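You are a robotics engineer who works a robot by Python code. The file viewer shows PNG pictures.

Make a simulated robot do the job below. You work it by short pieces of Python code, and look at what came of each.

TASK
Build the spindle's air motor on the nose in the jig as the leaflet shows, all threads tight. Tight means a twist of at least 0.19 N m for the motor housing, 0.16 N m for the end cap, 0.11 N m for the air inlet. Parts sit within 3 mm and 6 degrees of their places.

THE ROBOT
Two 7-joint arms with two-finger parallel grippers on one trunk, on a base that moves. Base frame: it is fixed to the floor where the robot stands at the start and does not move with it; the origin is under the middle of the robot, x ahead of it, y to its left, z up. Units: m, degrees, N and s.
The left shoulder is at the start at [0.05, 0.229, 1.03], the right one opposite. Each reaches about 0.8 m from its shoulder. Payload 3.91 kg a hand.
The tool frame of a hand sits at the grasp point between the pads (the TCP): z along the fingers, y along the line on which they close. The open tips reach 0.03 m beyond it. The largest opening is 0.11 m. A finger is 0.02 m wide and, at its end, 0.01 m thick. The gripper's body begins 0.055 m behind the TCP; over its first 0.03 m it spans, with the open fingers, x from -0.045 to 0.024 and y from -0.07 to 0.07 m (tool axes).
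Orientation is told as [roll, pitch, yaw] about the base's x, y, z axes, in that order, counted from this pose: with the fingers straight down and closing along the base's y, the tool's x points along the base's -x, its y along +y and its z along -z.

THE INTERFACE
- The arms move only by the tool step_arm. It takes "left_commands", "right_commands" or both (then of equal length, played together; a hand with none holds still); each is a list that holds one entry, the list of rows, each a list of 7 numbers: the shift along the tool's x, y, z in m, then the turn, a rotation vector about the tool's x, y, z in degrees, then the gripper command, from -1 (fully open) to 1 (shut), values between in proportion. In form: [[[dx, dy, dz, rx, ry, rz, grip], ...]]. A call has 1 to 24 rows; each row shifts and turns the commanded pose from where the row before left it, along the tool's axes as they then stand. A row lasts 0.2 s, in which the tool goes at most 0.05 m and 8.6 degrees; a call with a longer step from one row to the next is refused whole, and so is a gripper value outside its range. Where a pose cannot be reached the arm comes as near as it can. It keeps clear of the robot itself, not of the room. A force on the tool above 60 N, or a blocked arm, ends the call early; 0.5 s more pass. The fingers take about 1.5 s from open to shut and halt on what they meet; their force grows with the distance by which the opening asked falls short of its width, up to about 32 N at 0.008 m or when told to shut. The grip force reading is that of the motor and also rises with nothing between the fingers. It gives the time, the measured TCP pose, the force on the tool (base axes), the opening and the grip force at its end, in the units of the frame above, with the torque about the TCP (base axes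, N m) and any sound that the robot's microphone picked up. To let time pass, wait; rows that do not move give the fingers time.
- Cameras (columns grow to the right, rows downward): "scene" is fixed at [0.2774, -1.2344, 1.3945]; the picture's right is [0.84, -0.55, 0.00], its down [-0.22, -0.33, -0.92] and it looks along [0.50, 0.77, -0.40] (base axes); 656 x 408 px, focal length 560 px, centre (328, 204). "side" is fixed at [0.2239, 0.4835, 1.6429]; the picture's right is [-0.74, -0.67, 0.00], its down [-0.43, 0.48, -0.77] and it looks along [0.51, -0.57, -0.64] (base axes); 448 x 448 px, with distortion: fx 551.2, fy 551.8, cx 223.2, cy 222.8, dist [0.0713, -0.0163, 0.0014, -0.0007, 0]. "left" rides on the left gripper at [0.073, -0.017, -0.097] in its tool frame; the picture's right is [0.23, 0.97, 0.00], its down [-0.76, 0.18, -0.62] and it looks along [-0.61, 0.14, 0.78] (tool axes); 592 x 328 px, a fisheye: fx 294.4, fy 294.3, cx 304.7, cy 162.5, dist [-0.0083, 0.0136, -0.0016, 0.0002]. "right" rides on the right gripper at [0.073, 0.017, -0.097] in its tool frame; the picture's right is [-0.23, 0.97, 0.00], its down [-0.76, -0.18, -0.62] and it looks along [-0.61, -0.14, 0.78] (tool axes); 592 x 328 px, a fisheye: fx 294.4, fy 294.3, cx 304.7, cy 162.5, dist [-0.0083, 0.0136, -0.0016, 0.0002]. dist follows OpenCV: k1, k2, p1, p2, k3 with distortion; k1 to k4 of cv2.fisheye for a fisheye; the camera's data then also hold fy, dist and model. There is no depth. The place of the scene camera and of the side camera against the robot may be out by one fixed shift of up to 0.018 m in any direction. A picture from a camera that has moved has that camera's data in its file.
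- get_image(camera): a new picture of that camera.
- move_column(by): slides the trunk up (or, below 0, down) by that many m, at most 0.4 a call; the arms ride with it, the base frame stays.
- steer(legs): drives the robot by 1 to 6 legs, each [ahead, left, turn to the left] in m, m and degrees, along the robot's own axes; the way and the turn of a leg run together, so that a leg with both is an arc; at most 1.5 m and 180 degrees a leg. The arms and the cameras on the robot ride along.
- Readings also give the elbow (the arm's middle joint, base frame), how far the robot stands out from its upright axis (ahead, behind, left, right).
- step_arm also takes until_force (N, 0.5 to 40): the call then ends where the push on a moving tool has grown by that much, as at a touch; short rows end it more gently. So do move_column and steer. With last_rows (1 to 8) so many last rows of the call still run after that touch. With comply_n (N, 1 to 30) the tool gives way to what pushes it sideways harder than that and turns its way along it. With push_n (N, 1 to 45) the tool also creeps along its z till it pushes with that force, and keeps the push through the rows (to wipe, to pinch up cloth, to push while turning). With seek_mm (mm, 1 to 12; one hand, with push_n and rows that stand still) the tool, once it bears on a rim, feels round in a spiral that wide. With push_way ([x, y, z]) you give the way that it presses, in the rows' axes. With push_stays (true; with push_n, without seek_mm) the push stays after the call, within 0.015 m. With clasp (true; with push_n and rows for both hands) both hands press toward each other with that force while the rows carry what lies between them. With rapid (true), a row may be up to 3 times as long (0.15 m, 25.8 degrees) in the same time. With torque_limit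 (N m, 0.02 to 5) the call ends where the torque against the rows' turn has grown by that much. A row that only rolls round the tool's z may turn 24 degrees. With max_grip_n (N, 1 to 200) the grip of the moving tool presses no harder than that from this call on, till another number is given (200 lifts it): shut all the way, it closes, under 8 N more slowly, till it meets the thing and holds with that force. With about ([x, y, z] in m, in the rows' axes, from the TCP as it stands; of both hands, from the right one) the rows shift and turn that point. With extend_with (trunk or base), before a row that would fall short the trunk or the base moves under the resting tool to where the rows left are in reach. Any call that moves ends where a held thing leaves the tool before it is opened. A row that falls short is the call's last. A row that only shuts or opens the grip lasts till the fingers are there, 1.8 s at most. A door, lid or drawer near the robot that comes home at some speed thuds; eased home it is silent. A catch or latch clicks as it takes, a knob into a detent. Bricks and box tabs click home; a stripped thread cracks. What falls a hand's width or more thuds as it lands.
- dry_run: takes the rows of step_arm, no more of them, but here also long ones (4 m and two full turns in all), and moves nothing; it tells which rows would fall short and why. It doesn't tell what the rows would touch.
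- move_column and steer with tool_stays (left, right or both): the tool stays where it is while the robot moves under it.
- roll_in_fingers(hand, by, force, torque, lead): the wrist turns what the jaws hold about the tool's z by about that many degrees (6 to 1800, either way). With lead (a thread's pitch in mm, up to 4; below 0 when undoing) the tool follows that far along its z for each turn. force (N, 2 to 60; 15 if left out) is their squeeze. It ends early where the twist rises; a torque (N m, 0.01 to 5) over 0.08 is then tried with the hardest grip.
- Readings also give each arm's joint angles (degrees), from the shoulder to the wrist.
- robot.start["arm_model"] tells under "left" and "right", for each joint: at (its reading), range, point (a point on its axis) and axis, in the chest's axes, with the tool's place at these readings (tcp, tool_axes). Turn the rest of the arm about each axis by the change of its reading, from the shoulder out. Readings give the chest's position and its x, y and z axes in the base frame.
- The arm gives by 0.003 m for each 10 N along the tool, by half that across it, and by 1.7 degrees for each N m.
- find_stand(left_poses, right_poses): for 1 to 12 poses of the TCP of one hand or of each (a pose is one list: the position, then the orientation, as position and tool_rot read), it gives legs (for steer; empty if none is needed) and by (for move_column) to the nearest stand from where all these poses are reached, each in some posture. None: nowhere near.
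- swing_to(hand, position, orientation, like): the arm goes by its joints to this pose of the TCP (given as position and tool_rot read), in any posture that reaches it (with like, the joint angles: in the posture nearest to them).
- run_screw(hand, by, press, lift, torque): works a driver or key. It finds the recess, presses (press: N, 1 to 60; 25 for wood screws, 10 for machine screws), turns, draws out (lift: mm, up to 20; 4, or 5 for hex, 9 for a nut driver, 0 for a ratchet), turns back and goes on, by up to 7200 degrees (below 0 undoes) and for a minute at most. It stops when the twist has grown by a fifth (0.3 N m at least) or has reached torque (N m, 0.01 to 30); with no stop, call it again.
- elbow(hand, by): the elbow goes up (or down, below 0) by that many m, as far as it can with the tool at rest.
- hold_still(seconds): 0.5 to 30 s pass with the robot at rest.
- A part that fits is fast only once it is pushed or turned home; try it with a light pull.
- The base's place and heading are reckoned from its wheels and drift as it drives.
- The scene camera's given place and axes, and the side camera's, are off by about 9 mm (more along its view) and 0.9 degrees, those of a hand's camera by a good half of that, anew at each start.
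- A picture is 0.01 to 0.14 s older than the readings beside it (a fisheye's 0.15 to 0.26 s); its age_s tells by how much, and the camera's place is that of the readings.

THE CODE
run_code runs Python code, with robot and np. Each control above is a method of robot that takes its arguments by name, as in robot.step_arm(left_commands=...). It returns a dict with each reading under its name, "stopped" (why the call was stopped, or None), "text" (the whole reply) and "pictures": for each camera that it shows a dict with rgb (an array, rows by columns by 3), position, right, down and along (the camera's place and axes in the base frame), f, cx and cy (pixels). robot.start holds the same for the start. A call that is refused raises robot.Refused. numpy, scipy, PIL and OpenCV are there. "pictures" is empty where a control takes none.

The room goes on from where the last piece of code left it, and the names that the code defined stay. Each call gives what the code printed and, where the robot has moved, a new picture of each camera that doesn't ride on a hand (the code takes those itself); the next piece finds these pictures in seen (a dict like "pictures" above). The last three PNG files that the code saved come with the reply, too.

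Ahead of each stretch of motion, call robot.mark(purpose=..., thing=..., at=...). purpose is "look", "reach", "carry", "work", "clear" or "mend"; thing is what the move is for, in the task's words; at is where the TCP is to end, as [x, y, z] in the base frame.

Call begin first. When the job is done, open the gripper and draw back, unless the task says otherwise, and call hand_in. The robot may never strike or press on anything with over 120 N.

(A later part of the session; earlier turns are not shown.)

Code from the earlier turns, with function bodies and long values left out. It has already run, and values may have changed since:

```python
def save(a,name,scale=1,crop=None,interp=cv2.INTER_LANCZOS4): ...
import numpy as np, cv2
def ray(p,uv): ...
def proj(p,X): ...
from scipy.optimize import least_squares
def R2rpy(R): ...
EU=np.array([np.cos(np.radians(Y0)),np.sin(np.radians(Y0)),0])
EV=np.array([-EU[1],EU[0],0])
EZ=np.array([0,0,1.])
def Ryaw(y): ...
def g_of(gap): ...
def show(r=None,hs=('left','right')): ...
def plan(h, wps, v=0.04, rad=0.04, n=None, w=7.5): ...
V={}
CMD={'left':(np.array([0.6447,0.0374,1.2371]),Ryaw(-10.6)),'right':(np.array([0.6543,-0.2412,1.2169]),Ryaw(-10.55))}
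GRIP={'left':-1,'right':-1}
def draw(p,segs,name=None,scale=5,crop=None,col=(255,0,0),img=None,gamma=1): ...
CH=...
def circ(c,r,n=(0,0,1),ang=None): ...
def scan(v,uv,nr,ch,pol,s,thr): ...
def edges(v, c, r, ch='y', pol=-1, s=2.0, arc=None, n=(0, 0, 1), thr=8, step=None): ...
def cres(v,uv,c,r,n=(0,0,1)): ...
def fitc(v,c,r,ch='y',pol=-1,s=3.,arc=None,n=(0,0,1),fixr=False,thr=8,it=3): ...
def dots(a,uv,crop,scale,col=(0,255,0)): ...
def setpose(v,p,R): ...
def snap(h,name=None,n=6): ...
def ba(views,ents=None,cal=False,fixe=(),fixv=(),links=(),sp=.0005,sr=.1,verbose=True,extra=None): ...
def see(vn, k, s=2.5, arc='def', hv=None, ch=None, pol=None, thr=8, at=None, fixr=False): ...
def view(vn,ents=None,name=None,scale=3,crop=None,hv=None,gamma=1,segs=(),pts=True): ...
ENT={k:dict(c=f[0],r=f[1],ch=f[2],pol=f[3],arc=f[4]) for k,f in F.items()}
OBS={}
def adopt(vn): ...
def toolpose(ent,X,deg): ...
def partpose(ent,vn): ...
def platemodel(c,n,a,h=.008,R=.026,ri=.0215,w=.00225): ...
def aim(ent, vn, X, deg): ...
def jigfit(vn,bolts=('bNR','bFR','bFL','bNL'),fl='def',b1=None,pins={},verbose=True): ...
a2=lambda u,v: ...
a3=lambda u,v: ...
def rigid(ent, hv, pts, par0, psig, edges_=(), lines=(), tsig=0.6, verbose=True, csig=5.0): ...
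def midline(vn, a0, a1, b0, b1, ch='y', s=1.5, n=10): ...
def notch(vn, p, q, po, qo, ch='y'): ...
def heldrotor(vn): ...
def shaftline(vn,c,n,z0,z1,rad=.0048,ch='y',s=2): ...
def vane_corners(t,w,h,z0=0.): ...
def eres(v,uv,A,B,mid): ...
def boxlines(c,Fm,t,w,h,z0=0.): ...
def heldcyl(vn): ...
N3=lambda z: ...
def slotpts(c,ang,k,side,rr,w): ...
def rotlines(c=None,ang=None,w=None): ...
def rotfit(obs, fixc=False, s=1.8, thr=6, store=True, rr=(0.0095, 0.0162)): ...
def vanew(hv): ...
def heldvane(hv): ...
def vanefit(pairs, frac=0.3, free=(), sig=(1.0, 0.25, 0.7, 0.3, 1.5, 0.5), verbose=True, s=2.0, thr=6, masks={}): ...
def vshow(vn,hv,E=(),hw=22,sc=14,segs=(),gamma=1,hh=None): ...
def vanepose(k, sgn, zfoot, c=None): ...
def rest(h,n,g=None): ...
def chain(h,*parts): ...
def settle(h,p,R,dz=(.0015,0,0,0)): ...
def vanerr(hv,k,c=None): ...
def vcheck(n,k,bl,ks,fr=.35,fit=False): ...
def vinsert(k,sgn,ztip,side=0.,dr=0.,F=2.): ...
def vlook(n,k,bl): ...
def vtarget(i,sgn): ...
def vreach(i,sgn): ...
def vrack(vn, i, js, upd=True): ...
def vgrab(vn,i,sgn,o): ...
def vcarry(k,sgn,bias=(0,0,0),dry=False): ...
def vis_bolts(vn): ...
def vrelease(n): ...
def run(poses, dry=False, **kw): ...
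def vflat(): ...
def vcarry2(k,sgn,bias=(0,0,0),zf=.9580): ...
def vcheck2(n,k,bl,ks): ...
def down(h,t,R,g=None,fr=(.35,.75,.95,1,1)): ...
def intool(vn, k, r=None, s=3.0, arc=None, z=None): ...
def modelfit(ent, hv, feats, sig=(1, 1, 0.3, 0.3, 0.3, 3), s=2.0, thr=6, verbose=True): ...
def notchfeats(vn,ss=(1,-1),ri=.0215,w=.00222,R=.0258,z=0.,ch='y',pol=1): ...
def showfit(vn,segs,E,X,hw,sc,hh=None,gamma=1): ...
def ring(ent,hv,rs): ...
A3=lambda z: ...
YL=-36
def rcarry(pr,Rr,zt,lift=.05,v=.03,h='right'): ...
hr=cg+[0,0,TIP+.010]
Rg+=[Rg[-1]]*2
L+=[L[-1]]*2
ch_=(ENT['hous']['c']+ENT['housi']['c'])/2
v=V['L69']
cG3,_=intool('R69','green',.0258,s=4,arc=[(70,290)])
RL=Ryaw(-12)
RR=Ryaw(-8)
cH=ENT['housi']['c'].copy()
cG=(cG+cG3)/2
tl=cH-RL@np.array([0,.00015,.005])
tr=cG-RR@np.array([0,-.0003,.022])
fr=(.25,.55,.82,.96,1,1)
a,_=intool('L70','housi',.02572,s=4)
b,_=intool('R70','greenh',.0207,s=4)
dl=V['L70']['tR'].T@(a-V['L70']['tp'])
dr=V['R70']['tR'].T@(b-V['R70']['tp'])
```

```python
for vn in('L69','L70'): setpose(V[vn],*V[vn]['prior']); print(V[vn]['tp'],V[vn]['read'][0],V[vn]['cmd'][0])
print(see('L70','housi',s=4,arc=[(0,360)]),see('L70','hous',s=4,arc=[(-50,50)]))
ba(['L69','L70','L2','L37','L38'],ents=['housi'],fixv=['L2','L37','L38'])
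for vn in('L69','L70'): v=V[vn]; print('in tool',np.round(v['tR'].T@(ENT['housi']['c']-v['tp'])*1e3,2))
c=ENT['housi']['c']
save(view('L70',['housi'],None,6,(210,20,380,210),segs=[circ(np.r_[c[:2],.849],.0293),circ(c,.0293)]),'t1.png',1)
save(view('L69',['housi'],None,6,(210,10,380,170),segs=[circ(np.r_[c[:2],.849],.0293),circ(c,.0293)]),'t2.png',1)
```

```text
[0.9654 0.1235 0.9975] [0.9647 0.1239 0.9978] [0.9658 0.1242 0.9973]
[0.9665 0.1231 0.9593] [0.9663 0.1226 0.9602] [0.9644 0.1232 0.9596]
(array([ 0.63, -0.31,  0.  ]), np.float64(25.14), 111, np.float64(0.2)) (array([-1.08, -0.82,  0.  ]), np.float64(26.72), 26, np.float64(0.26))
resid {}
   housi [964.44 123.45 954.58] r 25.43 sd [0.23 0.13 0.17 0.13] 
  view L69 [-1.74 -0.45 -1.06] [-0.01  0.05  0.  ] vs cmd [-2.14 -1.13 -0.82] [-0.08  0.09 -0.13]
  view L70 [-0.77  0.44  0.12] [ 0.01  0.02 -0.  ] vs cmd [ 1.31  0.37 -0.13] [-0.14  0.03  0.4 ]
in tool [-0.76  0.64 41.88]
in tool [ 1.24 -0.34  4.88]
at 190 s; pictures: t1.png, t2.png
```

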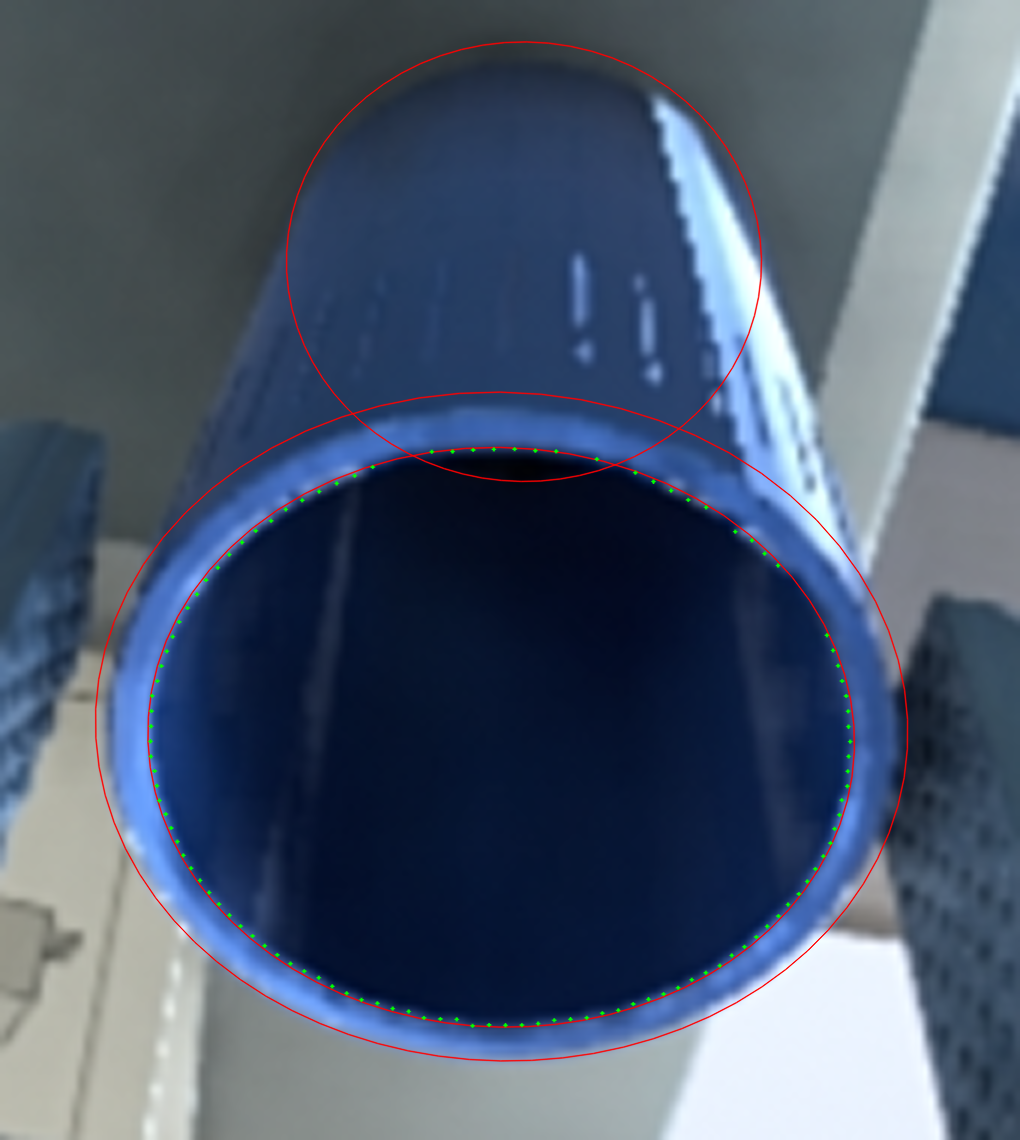

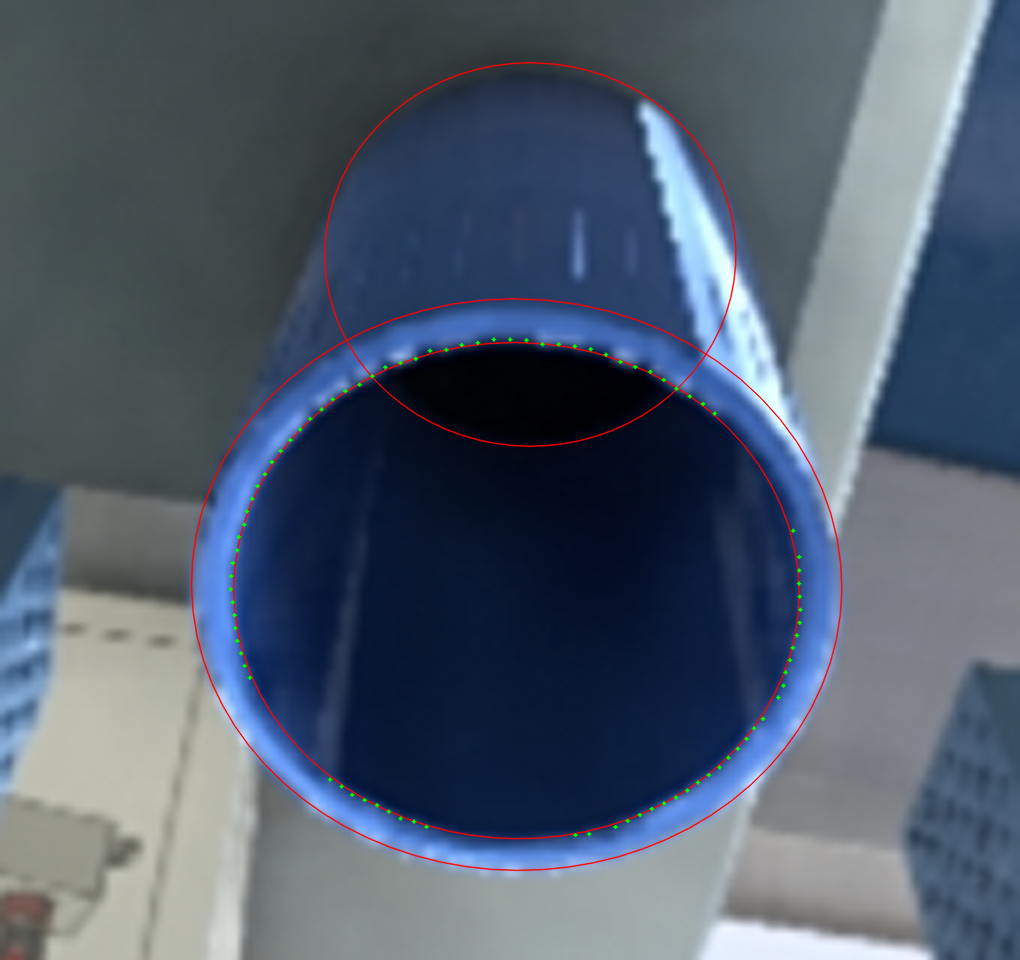

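```python
src='''
def cylsil(v,c,n,R,z0,z1,side,ch,pol,s=2.5,thr=4,k=14):
    d=v['position']-c; d=d-n*(d@n); D=np.linalg.norm(d); d/=D; t=np.cross(n,d)*side; o=d*R/D+t*np.sqrt(1-(R/D)**2)
    X=c+R*o+np.linspace(z0,z1,k)[:,None]*n; uv=proj(v,X); nr=proj(v,X+1e-4*o)-uv; tg=proj(v,X+1e-4*n)-uv; tg/=np.linalg.norm(tg,axis=1)[:,None]
    nr-=tg*np.sum(nr*tg,1)[:,None]; nr/=np.linalg.norm(nr,axis=1)[:,None]
    e,ok=scan(v,uv,nr,ch,pol,s,thr); return e[ok]
def silres(v,uv,c,n,R):
    d=ray(v,uv); m=np.cross(d,n); m/=np.linalg.norm(m,axis=1)[:,None]; w=c-v['position']; h=np.abs(m@w)
    dp=d-np.outer(d@n,n); t=(dp@w)/np.sum(dp*dp,1); return (h-R)/t*v['f']
'''
open('lib12.py','w').write(src); exec(src)
CH['bg']=lambda a:a[...,2]-.5*(a[...,0]+a[...,1])
for vn in('L69','L70'): setpose(V[vn],*V[vn]['prior'])
par=np.array([967.3,123.3,951.,29.5,26.2,0,0,0])
for it in range(3):
    c=par[:3]*1e-3; R_,ri=par[3]*1e-3,par[4]*1e-3; O=[]
    for vn in('L69','L70'):
        v=V[vn]; cc_=c+(par[5:8]*1e-3 if vn=='L69' else 0)
        O+=[(vn,'sil',cylsil(v,cc_,EZ,R_,-.09,-.012,1,'bg',-1,3.5 if it==0 else 1.5)),(vn,'sil',cylsil(v,cc_,EZ,R_,-.09,-.012,-1,'bg',-1,3.5 if it==0 else 1.5)),
            (vn,'foot',edges(v,np.r_[cc_[:2],.849+cc_[2]-c[2]],R_,'bg',-1,3.5 if it==0 else 1.5,[(-55,55)],thr=3)),(vn,'in',OBS[vn,'housi'][0])]
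    def f(x,split=False):
        r=[]
        for vn,k,uv in O:
            d=x[5:8]*1e-3 if vn=='L69' else np.zeros(3); c=x[:3]*1e-3+d
            r.append(silres(V[vn],uv,c,EZ,x[3]*1e-3) if k=='sil' else cres(V[vn],uv,np.r_[c[:2],.849+d[2]],x[3]*1e-3) if k=='foot' else cres(V[vn],uv,c,x[4]*1e-3))
        return r if split else np.concatenate([a/.2/np.sqrt(max(1,len(a)/5)) for a in r]+[x[5:8]/.7])
    so=least_squares(f,par,loss='soft_l1'); par=so.x
print(np.round(par,2),np.round(np.sqrt(np.diag(np.linalg.inv(so.jac.T@so.jac))),2),[(o[1],len(a),round(float(np.median(a)),2)) for o,a in zip(O,f(par,True))])
c=par[:3]*1e-3; v=V['L70']; print('in tool',np.round(v['tR'].T@(c-v['tp'])*1e3,2))
cr=(210,20,380,210); a=draw(v,[circ(np.r_[c[:2],.849],par[3]*1e-3),circ(c,par[3]*1e-3),circ(c,par[4]*1e-3)],None,6,cr)
for o in O:
    if o[0]=='L70': dots(a,o[2],cr,6)
save(a,'t1.png',1)
```

```text
[968.37 123.1  950.    29.95  26.3    0.11   0.96   1.5 ] [0.15 0.04 0.22 0.09 0.06 0.12 0.07 0.3 ] [('sil', 13, -0.12), ('sil', 14, 0.24), ('foot', 37, -0.1), ('in', 89, 0.04), ('sil', 14, -0.21), ('sil', 14, 0.38), ('foot', 37, -0.0), ('in', 111, 0.02)]
in tool [-1.82  0.39  9.34]
at 190 s; pictures: t1.png
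```

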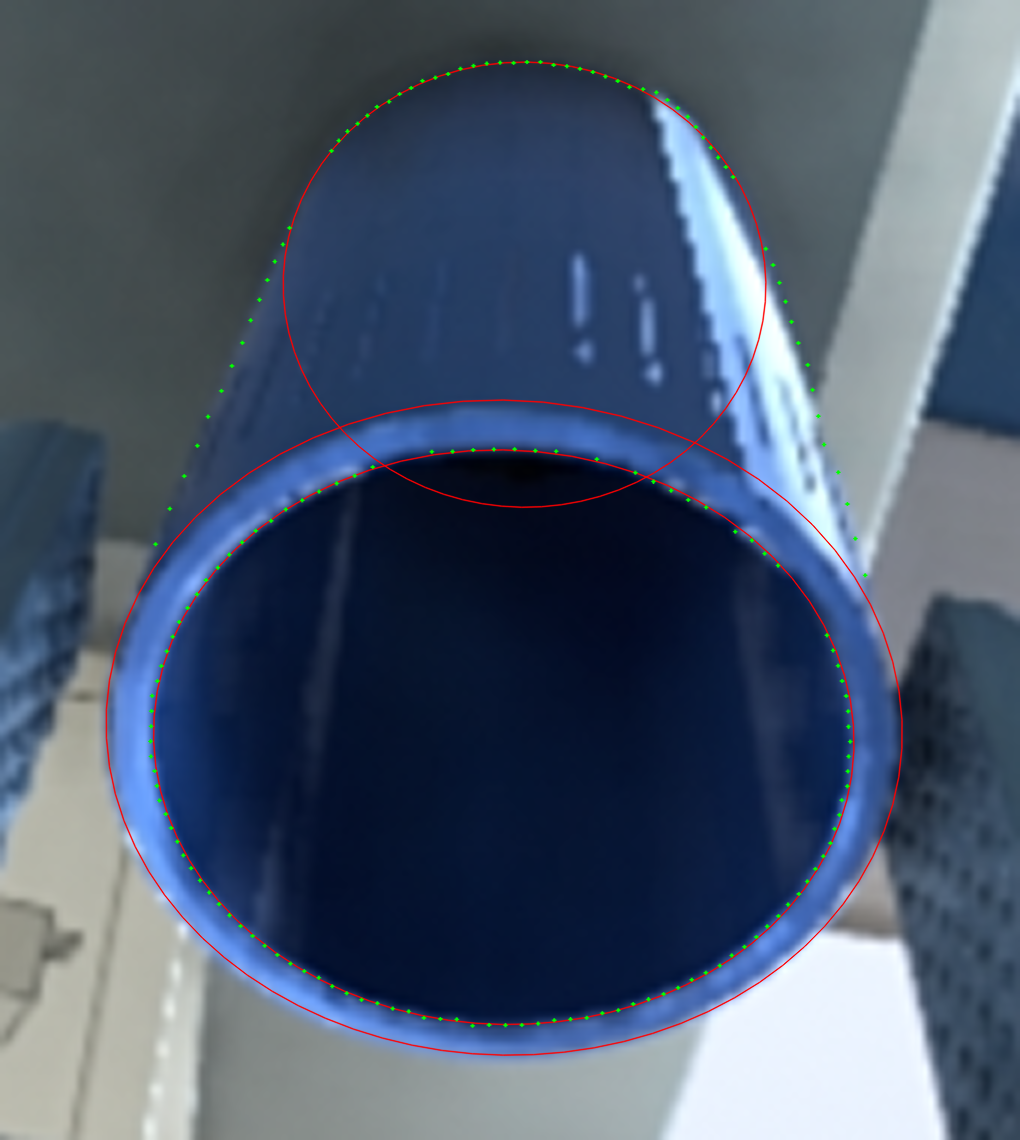

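```python
adopt('L70'); adopt('R70'); cH=par[:3]*1e-3; p,R_=CMD['left']
tl=p+R_@np.array([-.0016,.0002,.003])
r=run({'left':[(tl,RL,GRIP['left'])]*2+[(tl,RL,1.)]*2,'right':rest('right',2)+rest('right',2,1.)},max_grip_n=20); show()
snap('left','L71'); snap('right','R71')
HH=dict(h=.101,R=.0297,ri=.0263)
def housfit(pairs,sig=(2,.5,2,.2,.2),free_R=False,s=2.5,zr={},foot={},top=True):
    # pairs: (view, view of the left hand); fits the held housing to its outline, foot and mouth
    e=ENT['hh']; c0=e['c'].copy(); n0=e['n'].copy(); x=np.zeros(6); R0=HH['R']
    def un(x):
        n=n0+np.radians([x[3],x[4],0]); return c0+x[:3]*1e-3,n/np.linalg.norm(n),R0+x[5]*1e-3
    for it in range(3):
        ct,nt,R_=un(x); O=[]; ss=s if it==0 else 1.3
        for vn,hv in pairs:
            v=V[vn]; H=V[hv]; c=H['tp']+H['tR']@ct; n=H['tR']@nt; own=v['hand']=='left'
            for sd,z in zip((1,-1),zr.get(vn,((-.095,-.04),)*2)):
                if z: O.append((vn,hv,'sil',cylsil(v,c,n,R_,z[0],z[1],sd,'bg',-1,ss)))
            if foot.get(vn,1): O.append((vn,hv,'foot',edges(v,c-n*HH['h'],R_,'bg',-1,ss,foot.get(vn) or [(-55,55)],n,thr=3)))
            if own and top: O.append((vn,hv,'in',edges(v,c,HH['ri'],'b',1,ss,None,n)))
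        O=[o for o in O if len(o[3])>2]
        def f(x,split=False):
            ct,nt,R_=un(x); r=[]
            for vn,hv,k,uv in O:
                H=V[hv]; c=H['tp']+H['tR']@ct; n=H['tR']@nt
                r.append(silres(V[vn],uv,c,n,R_) if k=='sil' else cres(V[vn],uv,c-n*HH['h'],R_,n) if k=='foot' else cres(V[vn],uv,c,HH['ri'],n))
            return r if split else np.concatenate([a/.2/np.sqrt(max(1,len(a)/5)) for a in r]+[x[:5]/np.array(sig),x[5:]/(1 if free_R else .01)])
        so=least_squares(f,x,loss='soft_l1'); x=so.x
    ct,nt,R_=un(x); e['c'],e['n']=ct,nt; a=np.array([1.,0,0])-nt*nt[0]; e['a']=a/np.linalg.norm(a); HH['R']=R_
    print('top',np.round(ct*1e3,2),'foot',np.round((ct-nt*HH['h'])*1e3,2),'R',round(R_*1e3,2),'dx',np.round(x,2),'sd',np.round(np.sqrt(np.diag(np.linalg.inv(so.jac.T@so.jac))),2),[(o[0][0],o[2],len(a),round(float(np.median(a)),2)) for o,a in zip(O,f(x,True))])
    return [((o[0],),o[3]) for o in O]
def heldhous(hv): return ring('hh',hv,[(0,HH['ri']),(0,HH['R']),(-HH['h'],HH['R']),(-HH['h'],HH['ri'])])
v=V['L71']; ENT['hh']=dict(hand='left',c=np.array([0,.00015,.0063]),n=v['tR'].T@EZ,a=np.array([1.,0,0]),r=None)
E=housfit([('L71','L71')],free_R=True); save(showfit('L71',heldhous('L71'),E,cH-[0,0,.025],90,6),'t1.png',1)
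v=V['R71']; ENT['hg']=dict(hand='right',c=np.array([0,-.0003,.022]),n=v['tR'].T@EZ,a=np.array([1.,0,0]),r=None)
GF=lambda vn:[(vn,'rim',(0,0,0),.0207,None,'g',1),(vn,'rim',(0,0,0),.0257,[(110,250)],'gr',-1),(vn,'rim',(0,0,-.016),.026,[(-45,45)],'gr',-1)]
E=modelfit('hg','R71',GF('R71'),sig=(1,1,.7,.15,.15,.01)); save(showfit('R71',ring('hg','R71',[(0,.0207),(0,.0257),(-.016,.026),(-.016,.0203)]),E,cG,70,8),'t2.png',1)
```

```text
t 191.8 stopped: None {"left joints allow a turn about the tool's z of": [180.0, -160.0], "right joints allow a turn about the tool's z of": [320.0, -20.0]}
  left [0.9681 0.1233 0.9584] [0.3, -0.2, -12.2] err mm [-0.   0.3  2.1] deg [ 0.25 -0.26 -0.2 ] F [-0.6, -0.1, -0.1] T [-0.03, 0.01, 0.01] gap 0.0589 19.3 q [  98   24 -110   43  107  -84   15] {'left_mean force': [0.16, 0.07, -0.24]}
  right [ 0.8742 -0.2585  0.8885] [0.2, 0.2, -8.2] err mm [-0.4 -1.2  1.8] deg [-0.03  0.    0.07] F [0.5, -0.1, 0.4] T [-0.01, -0.04, 0.0] gap 0.0505 18.4 q [  89   13 -102   49  -82   80 -147] {'right_mean force': [0.03, 0.04, 0.17]}
top [0.08 0.1  6.04] foot [  0.51   0.02 107.04] R 29.96 dx [ 0.08 -0.05 -0.26 -0.06 -0.23  0.26] sd [0.12 0.06 0.18 0.08 0.07 0.09] [('L', 'sil', 14, -0.11), ('L', 'sil', 13, 0.28), ('L', 'foot', 37, -0.02), ('L', 'in', 117, -0.0)]
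hg c [-0.27 -0.25 22.35] dx [-0.27  0.05  0.35  0.02  0.07 -0.  ] sd [0.05 0.04 0.09 0.13 0.13 0.01] res [('R', -0.38, 0.66), ('R', 0.0, 0.2), ('R', 0.0, 0.11)]
at 192 s; pictures: scene, side, t1.png, t2.png
```

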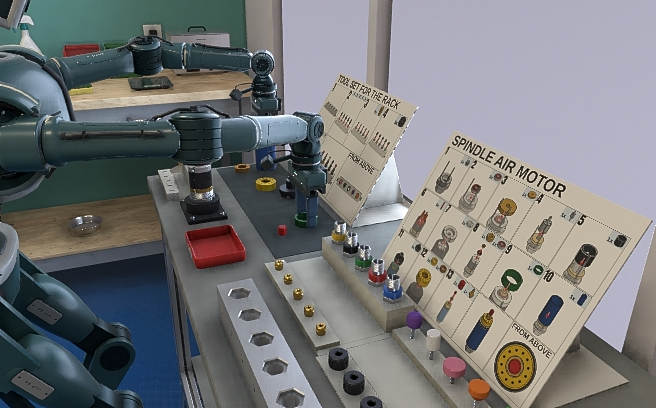

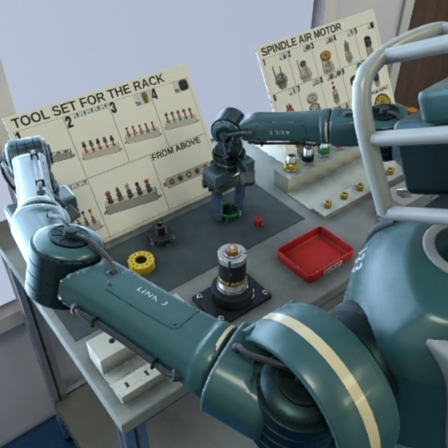

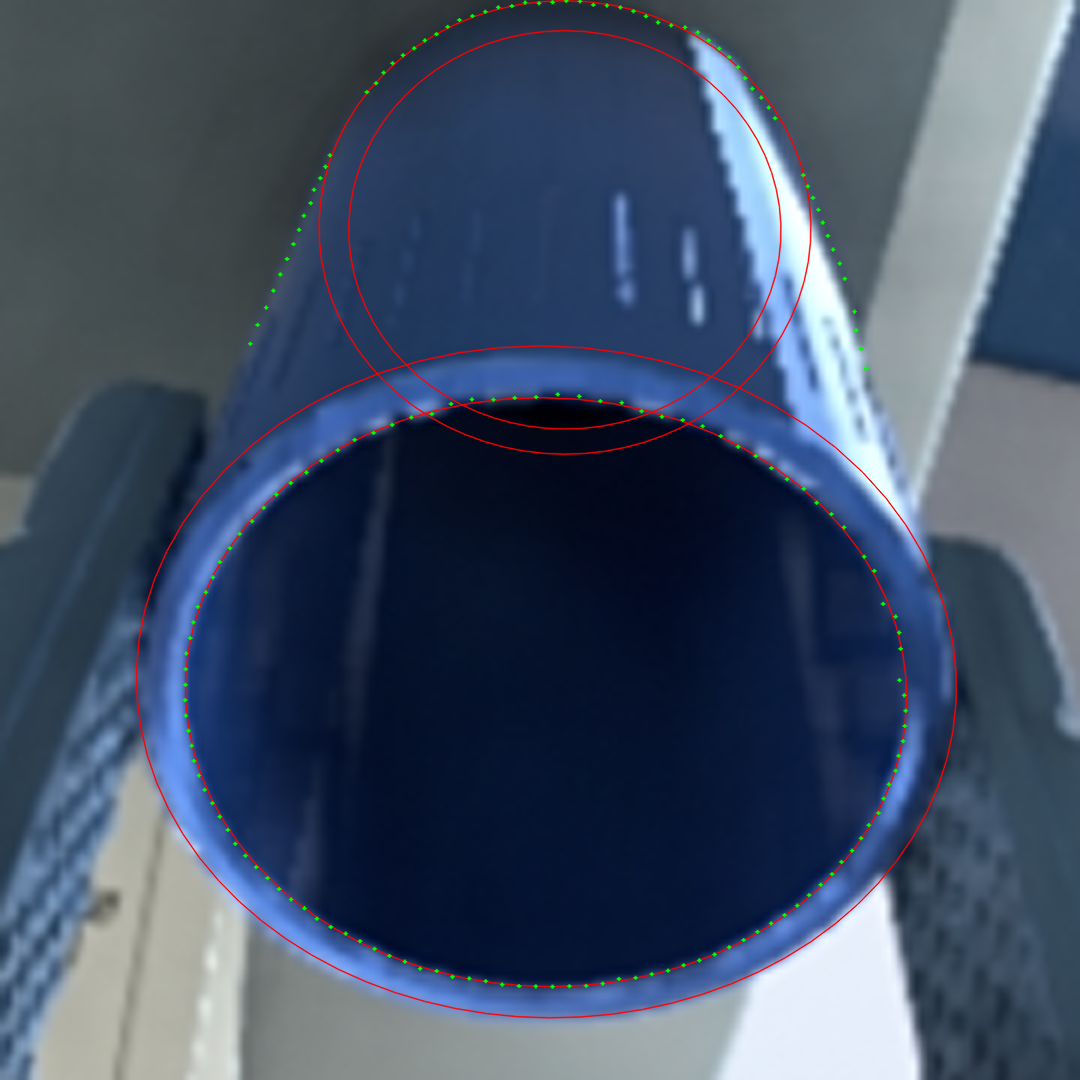

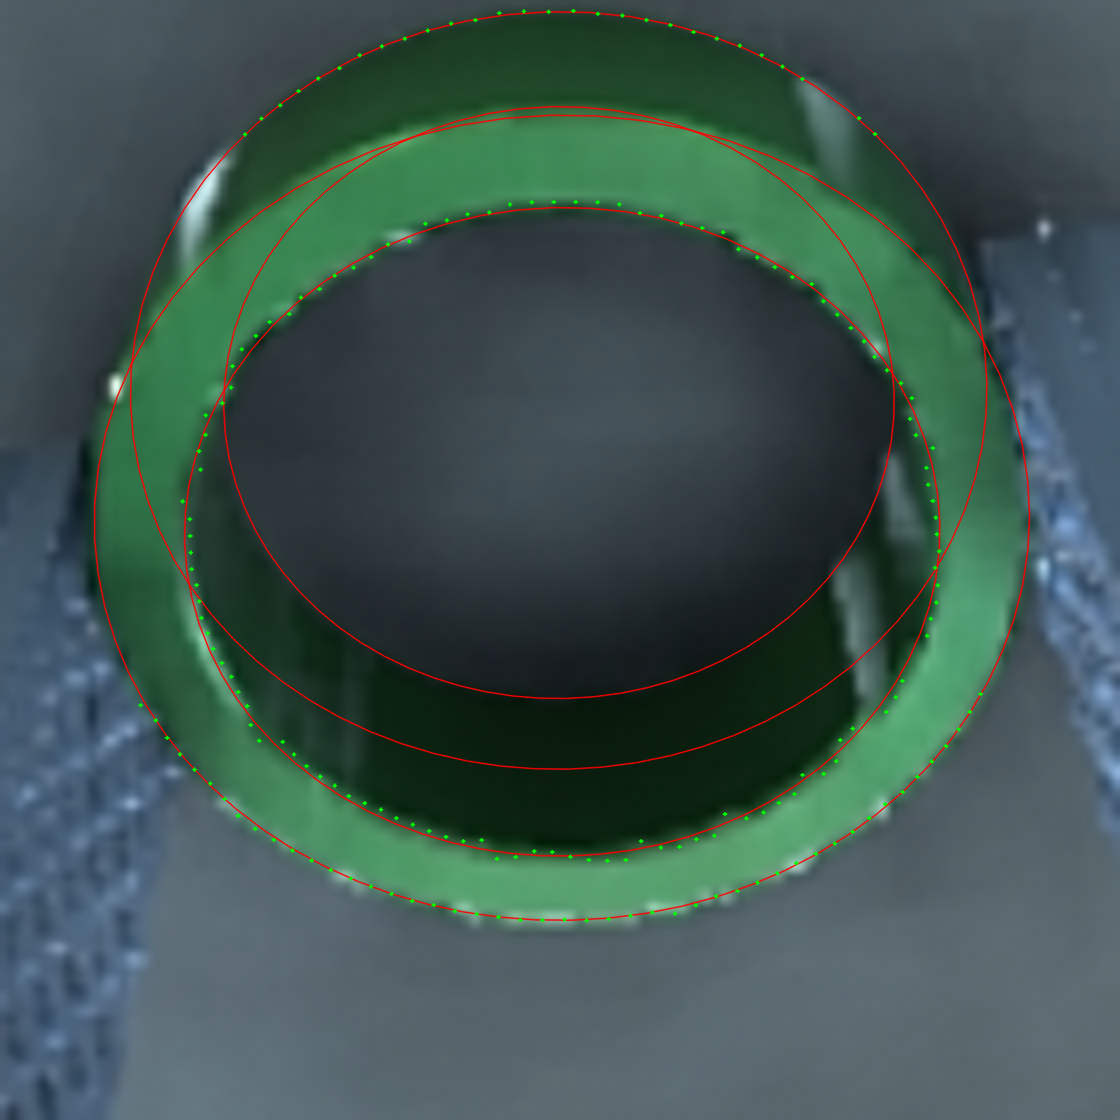

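```python
adopt('L71'); adopt('R71')
AX=np.array([0.70245,-0.0713])
pr,Rr=toolpose('hg',A3(.9668+.004+.016),180.); print(pr,R2rpy(Rr))
q=CMD['right'][0].copy(); p=CMD['left'][0].copy(); OL=N3(1.07)+.015*EU+.175*EV
Rg=chain('right',lambda:[(q+[0,0,z],CMD['right'][1],1.) for z in(.003,.011)],lambda:plan('right',[(q+[0,0,.05],None,None),(np.r_[(q*.42+pr*.58)[:2],1.036],Rr,None),(np.r_[pr[:2],1.03],None,None),(pr+[0,0,.008],None,None)],v=.032,rad=[.03,.05,.008]))+settle('right',pr,Rr,(.003,0,0,0))
L=chain('left',lambda:[(p+[0,0,z],CMD['left'][1],1.) for z in(.003,.011)],lambda:plan('left',[(p+[-.005,0,.06],None,None),(np.r_[(p*.5+OL*.5)[:2],1.07],-26,None),(OL,YL,None)],v=.03,rad=[.04,.05],n=len(Rg)-5))
print([(round(float(np.linalg.norm(b[0][:2]-AX)),3),round(float(b[0][2]-.0384),3)) for b in Rg]); print([(np.round(b[0][:2],3).tolist(),round(float(b[0][2]-.107),3)) for b in L])
run({'left':list(L),'right':list(Rg)},dry=True)
```

```text
[ 0.7023 -0.0712  1.0092] [0.2685 0.2528 0.0001]
[(0.254, 0.852), (0.254, 0.86), (0.254, 0.877), (0.242, 0.904), (0.218, 0.923), (0.193, 0.94), (0.168, 0.957), (0.142, 0.974), (0.115, 0.987), (0.085, 0.994), (0.055, 0.995), (0.025, 0.993), (0.002, 0.99), (0.0, 0.979), (0.0, 0.974), (0.0, 0.971), (0.0, 0.971), (0.0, 0.971)]
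[([0.968, 0.124], 0.854), ([0.968, 0.124], 0.862), ([0.967, 0.124], 0.875), ([0.96, 0.123], 0.897), ([0.947, 0.122], 0.915), ([0.928, 0.119], 0.928), ([0.908, 0.117], 0.938), ([0.887, 0.114], 0.948), ([0.866, 0.112], 0.955), ([0.844, 0.109], 0.96), ([0.821, 0.106], 0.963), ([0.798, 0.103], 0.963), ([0.776, 0.101], 0.963), ([0.758, 0.099], 0.963), ([0.749, 0.098], 0.963)]
every row is in reach
at 192 s; pictures: scene, side
```

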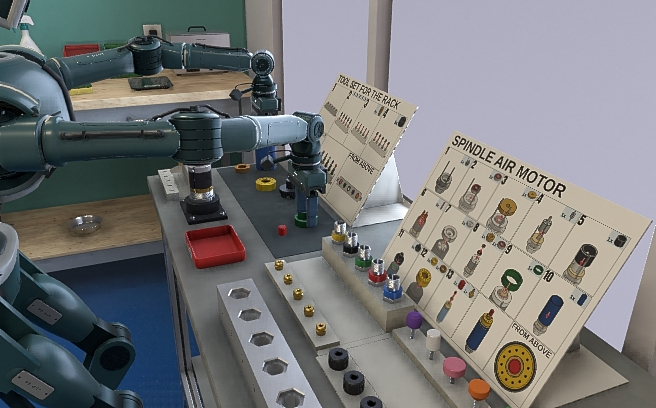

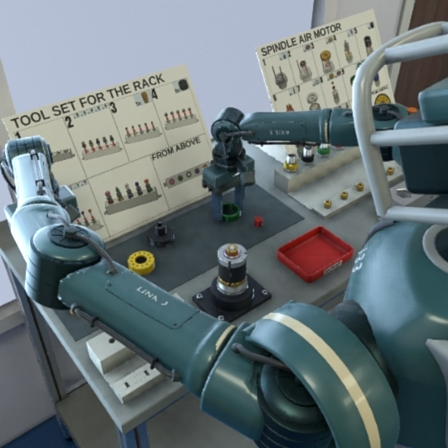

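```python
robot.mark(purpose='carry',thing='green spacer ring',at=[float(x) for x in pr])
r=run({'left':list(L),'right':list(Rg)}); show()
snap('left','L72'); snap('right','R72'); jigfit('L72',('bNR','bFL','bNL'),None,None,{}); jigfit('R72',('bNR','bNL'),None,None,{})
E=modelfit('hg','R72',GF('R72')[:2]+[('R72','rim',(0,0,-.016),.0258,[(-45,45)],'gr',-1),('L72','rim',(0,0,0),.0257,[(60,120)],'gr',-1),('L72','rim',(0,0,-.016),.0258,[(30,80)],'gr',-1)],sig=(1,1,.7,.3,1.,.01)); print(partpose('hg','R72'))
sg=ring('hg','R72',[(0,.0207),(0,.0257),(-.016,.0258)])+platemodel(ENT['wq']['c'],EZ,ENT['wq']['a'],h=.012)
save(showfit('R72',sg,E,A3(.975),75,7),'t1.png',1); save(showfit('L72',sg,E,A3(.97),42,12),'t2.png',1)
```

```text
t 195.5 stopped: None {"left joints allow a turn about the tool's z of": [200.0, -150.0], "right joints allow a turn about the tool's z of": [320.0, -60.0]}
  left [0.7513 0.0976 1.0697] [-0.2, 0.1, -36.0] err mm [ 1.9 -0.1 -0.3] deg [-0.1  0.2  0. ] F [0.1, 0.0, -1.1] T [0.01, 0.0, -0.02] gap 0.0589 18.5 q [ 120   48 -104  107  112  -92   32] {'left_mean force': [0.15, -0.4, -1.42]}
  right [ 0.7025 -0.0703  1.0084] [0.0, 0.2, -0.2] err mm [ 0.2  0.9 -0.8] deg [-0.27 -0.05 -0.2 ] F [0.3, -0.1, -0.7] T [0.02, 0.01, -0.02] gap 0.0505 18.5 q [ 106   10  -96   94  -74   86 -108] {'right_mean force': [-0.28, 0.2, -0.48]}
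resid {}
  view L72 [-0.51  0.09  0.19] [-0.02  0.08 -0.08] vs cmd [ 1.44  0.89 -0.31] [-0.2   0.25 -0.09]
resid {}
  view R72 [-0.14  0.74 -0.56] [ 0.08 -0.   -0.02] vs cmd [ 0.63  0.96 -0.65] [-0.16 -0.04 -0.19]
hg c [ 0.02  0.1  22.4 ] dx [ 0.29  0.35  0.05  0.89  1.12 -0.  ] sd [0.04 0.04 0.07 0.21 0.2  0.01] res [('R', 0.19, 0.58), ('R', 0.01, 0.26), ('R', 0.14, 0.28), ('L', 0.0, 0.31), ('L', -0.0, 0.11)]
(array([ 0.7028, -0.07  ,  0.9861]), np.float64(179.82392405669168), array([-1.1603,  1.0511]))
at 196 s; pictures: scene, side, t1.png, t2.png
```

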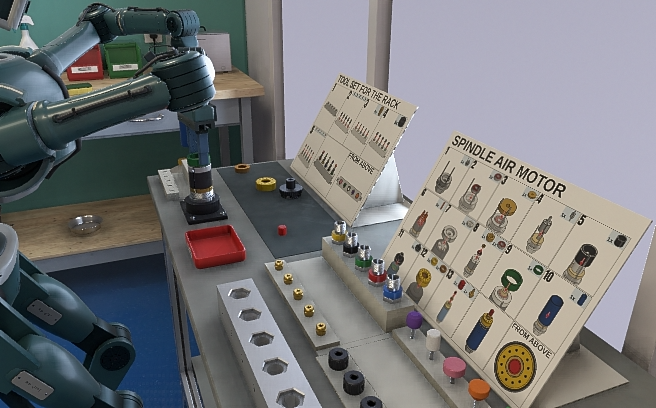

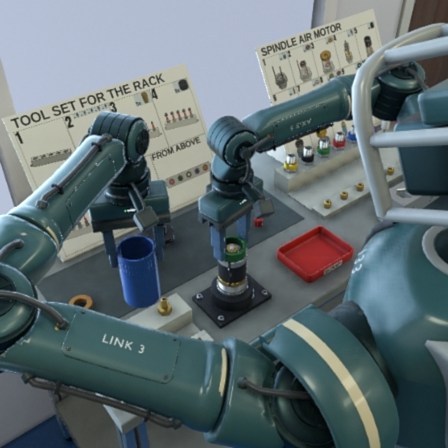

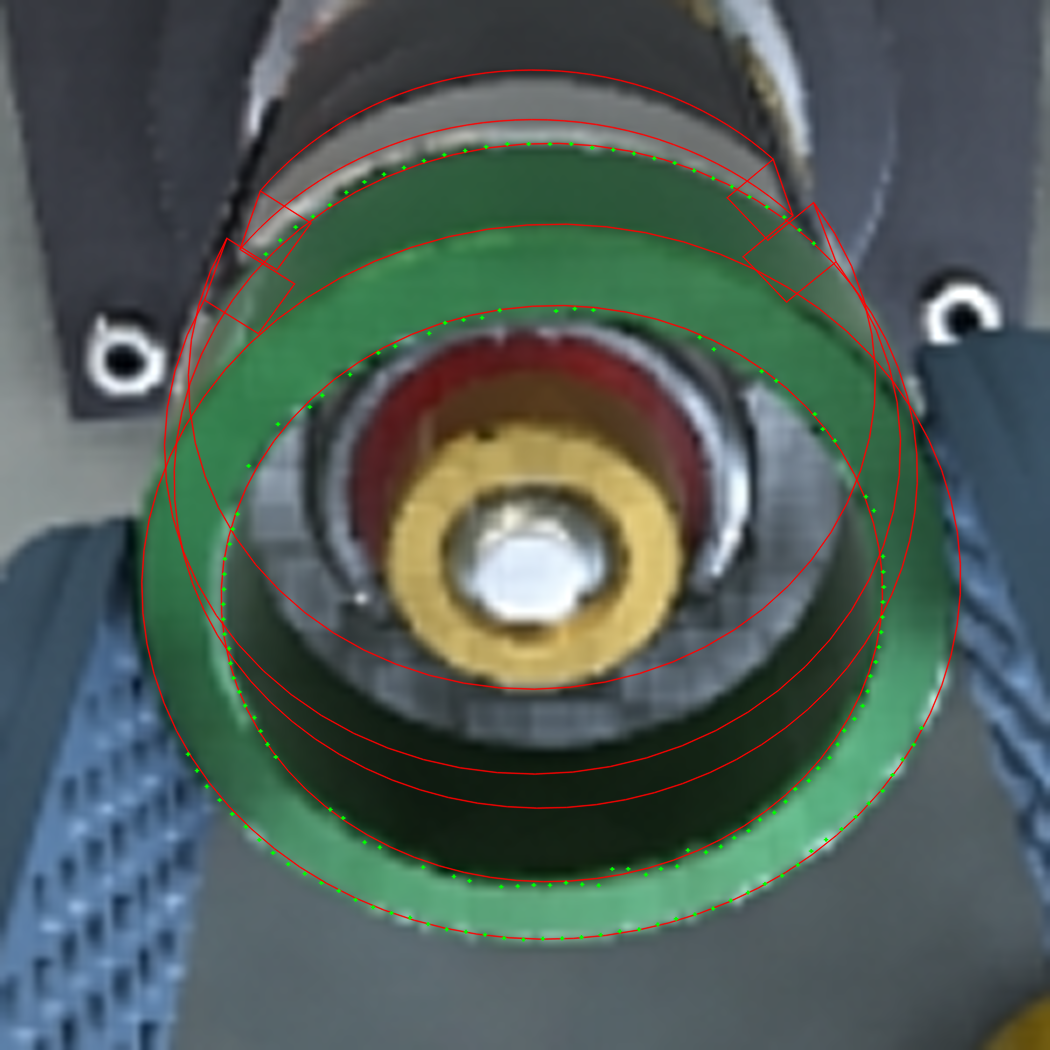

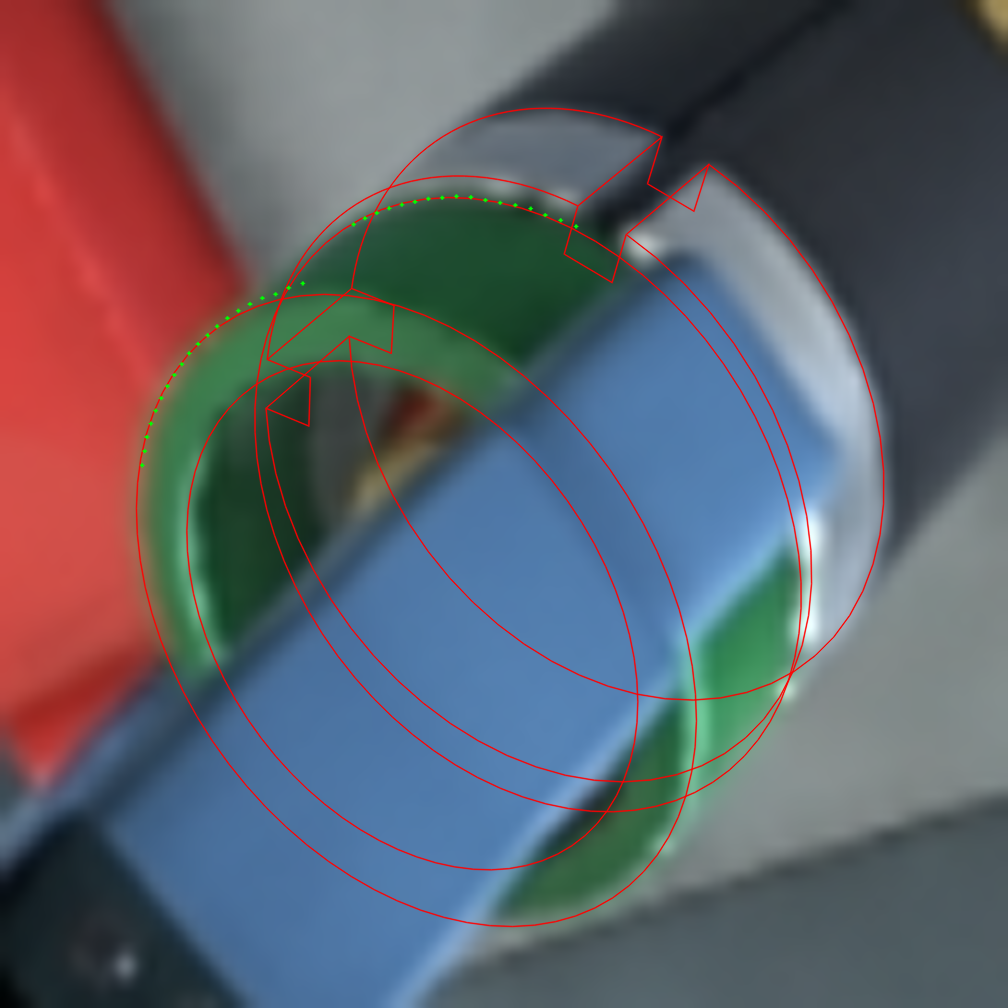

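```python
v=V['R71']; ENT['hg']=dict(hand='right',c=np.array([-.0002,-.0002,.02235]),n=v['tR'].T@EZ,a=np.array([1.,0,0]),r=None)
E=modelfit('hg','R72',GF('R72')[:2]+[('R72','rim',(0,0,-.016),.0258,[(-45,45)],'gr',-1)],sig=(1,.2,.3,.1,.4,.01)); print(partpose('hg','R72'))
AX=np.array([0.70255,-0.07135])
p1,R1=aim('hg','R72',A3(.9668+.016+.002),180.)
robot.mark(purpose='carry',thing='green spacer ring',at=[float(p1[0]),float(p1[1]),float(p1[2]-.002)])
r=run({'right':[(p1+[0,0,z],R1,1.) for z in(0,-.0005,-.0015,-.003,-.0045)]},until_force=3); show(hs=['right'])
snap('left','L73'); snap('right','R73'); jigfit('L73',('bNR','bFL','bNL'),None,None,{}); jigfit('R73',('bNR','bNL'),None,None,{}); print(partpose('hg','R73'))
sg=ring('hg','R73',[(0,.0207),(0,.0257),(-.016,.0258)])+platemodel(ENT['wq']['c'],EZ,ENT['wq']['a'],h=.012)
save(showfit('R73',sg,[],A3(.975),75,7),'t1.png',1); save(showfit('L73',sg,[],A3(.97),42,12),'t2.png',1)
```

```text
hg c [ 0.07 -0.13 21.84] dx [ 0.27  0.07 -0.51  0.06 -0.01  0.  ] sd [0.05 0.04 0.1  0.1  0.2  0.01] res [('R', 0.49, 0.69), ('R', -0.09, 0.2), ('R', 0.0, 0.18)]
(array([ 0.7028, -0.0703,  0.9867]), np.float64(179.81195637025192), array([0.0317, 0.1925]))
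t 197.1 stopped: stopped in row 5 (right hand): the force on the tool changed by as much as was asked; the commanded pose now lies on the row's line, as far along as the tool got {"right joints allow a turn about the tool's z of": [320.0, -60.0], 'stopped in row 5 (right hand)': "the force on the tool changed by as much as was asked; the commanded pose now lies on the row's line, as far along as the tool got"}
  right [ 0.7013 -0.0705  1.0048] [0.2, 0.0, 0.1] err mm [-1.4  0.8  2.7] deg [-0.1  -0.18  0.1 ] F [0.8, 0.5, 1.0] T [0.04, 0.0, 0.02] gap 0.0505 18.0 q [ 106   10  -96   95  -75   85 -108] {}
resid {}
  view L73 [-0.52  0.08  0.12] [-0.01  0.07 -0.09] vs cmd [ 1.53  0.84 -0.53] [-0.19  0.24 -0.09]
resid {}
  view R73 [-0.04  0.15 -0.16] [0.01 0.   0.03] vs cmd [-0.66  0.01  3.46] [-0.02 -0.17  0.18]
(array([ 0.702 , -0.0713,  0.9838]), np.float64(180.18215477937486), array([-0.1695,  0.0185]))
at 197 s; pictures: scene, side, t1.png, t2.png
```

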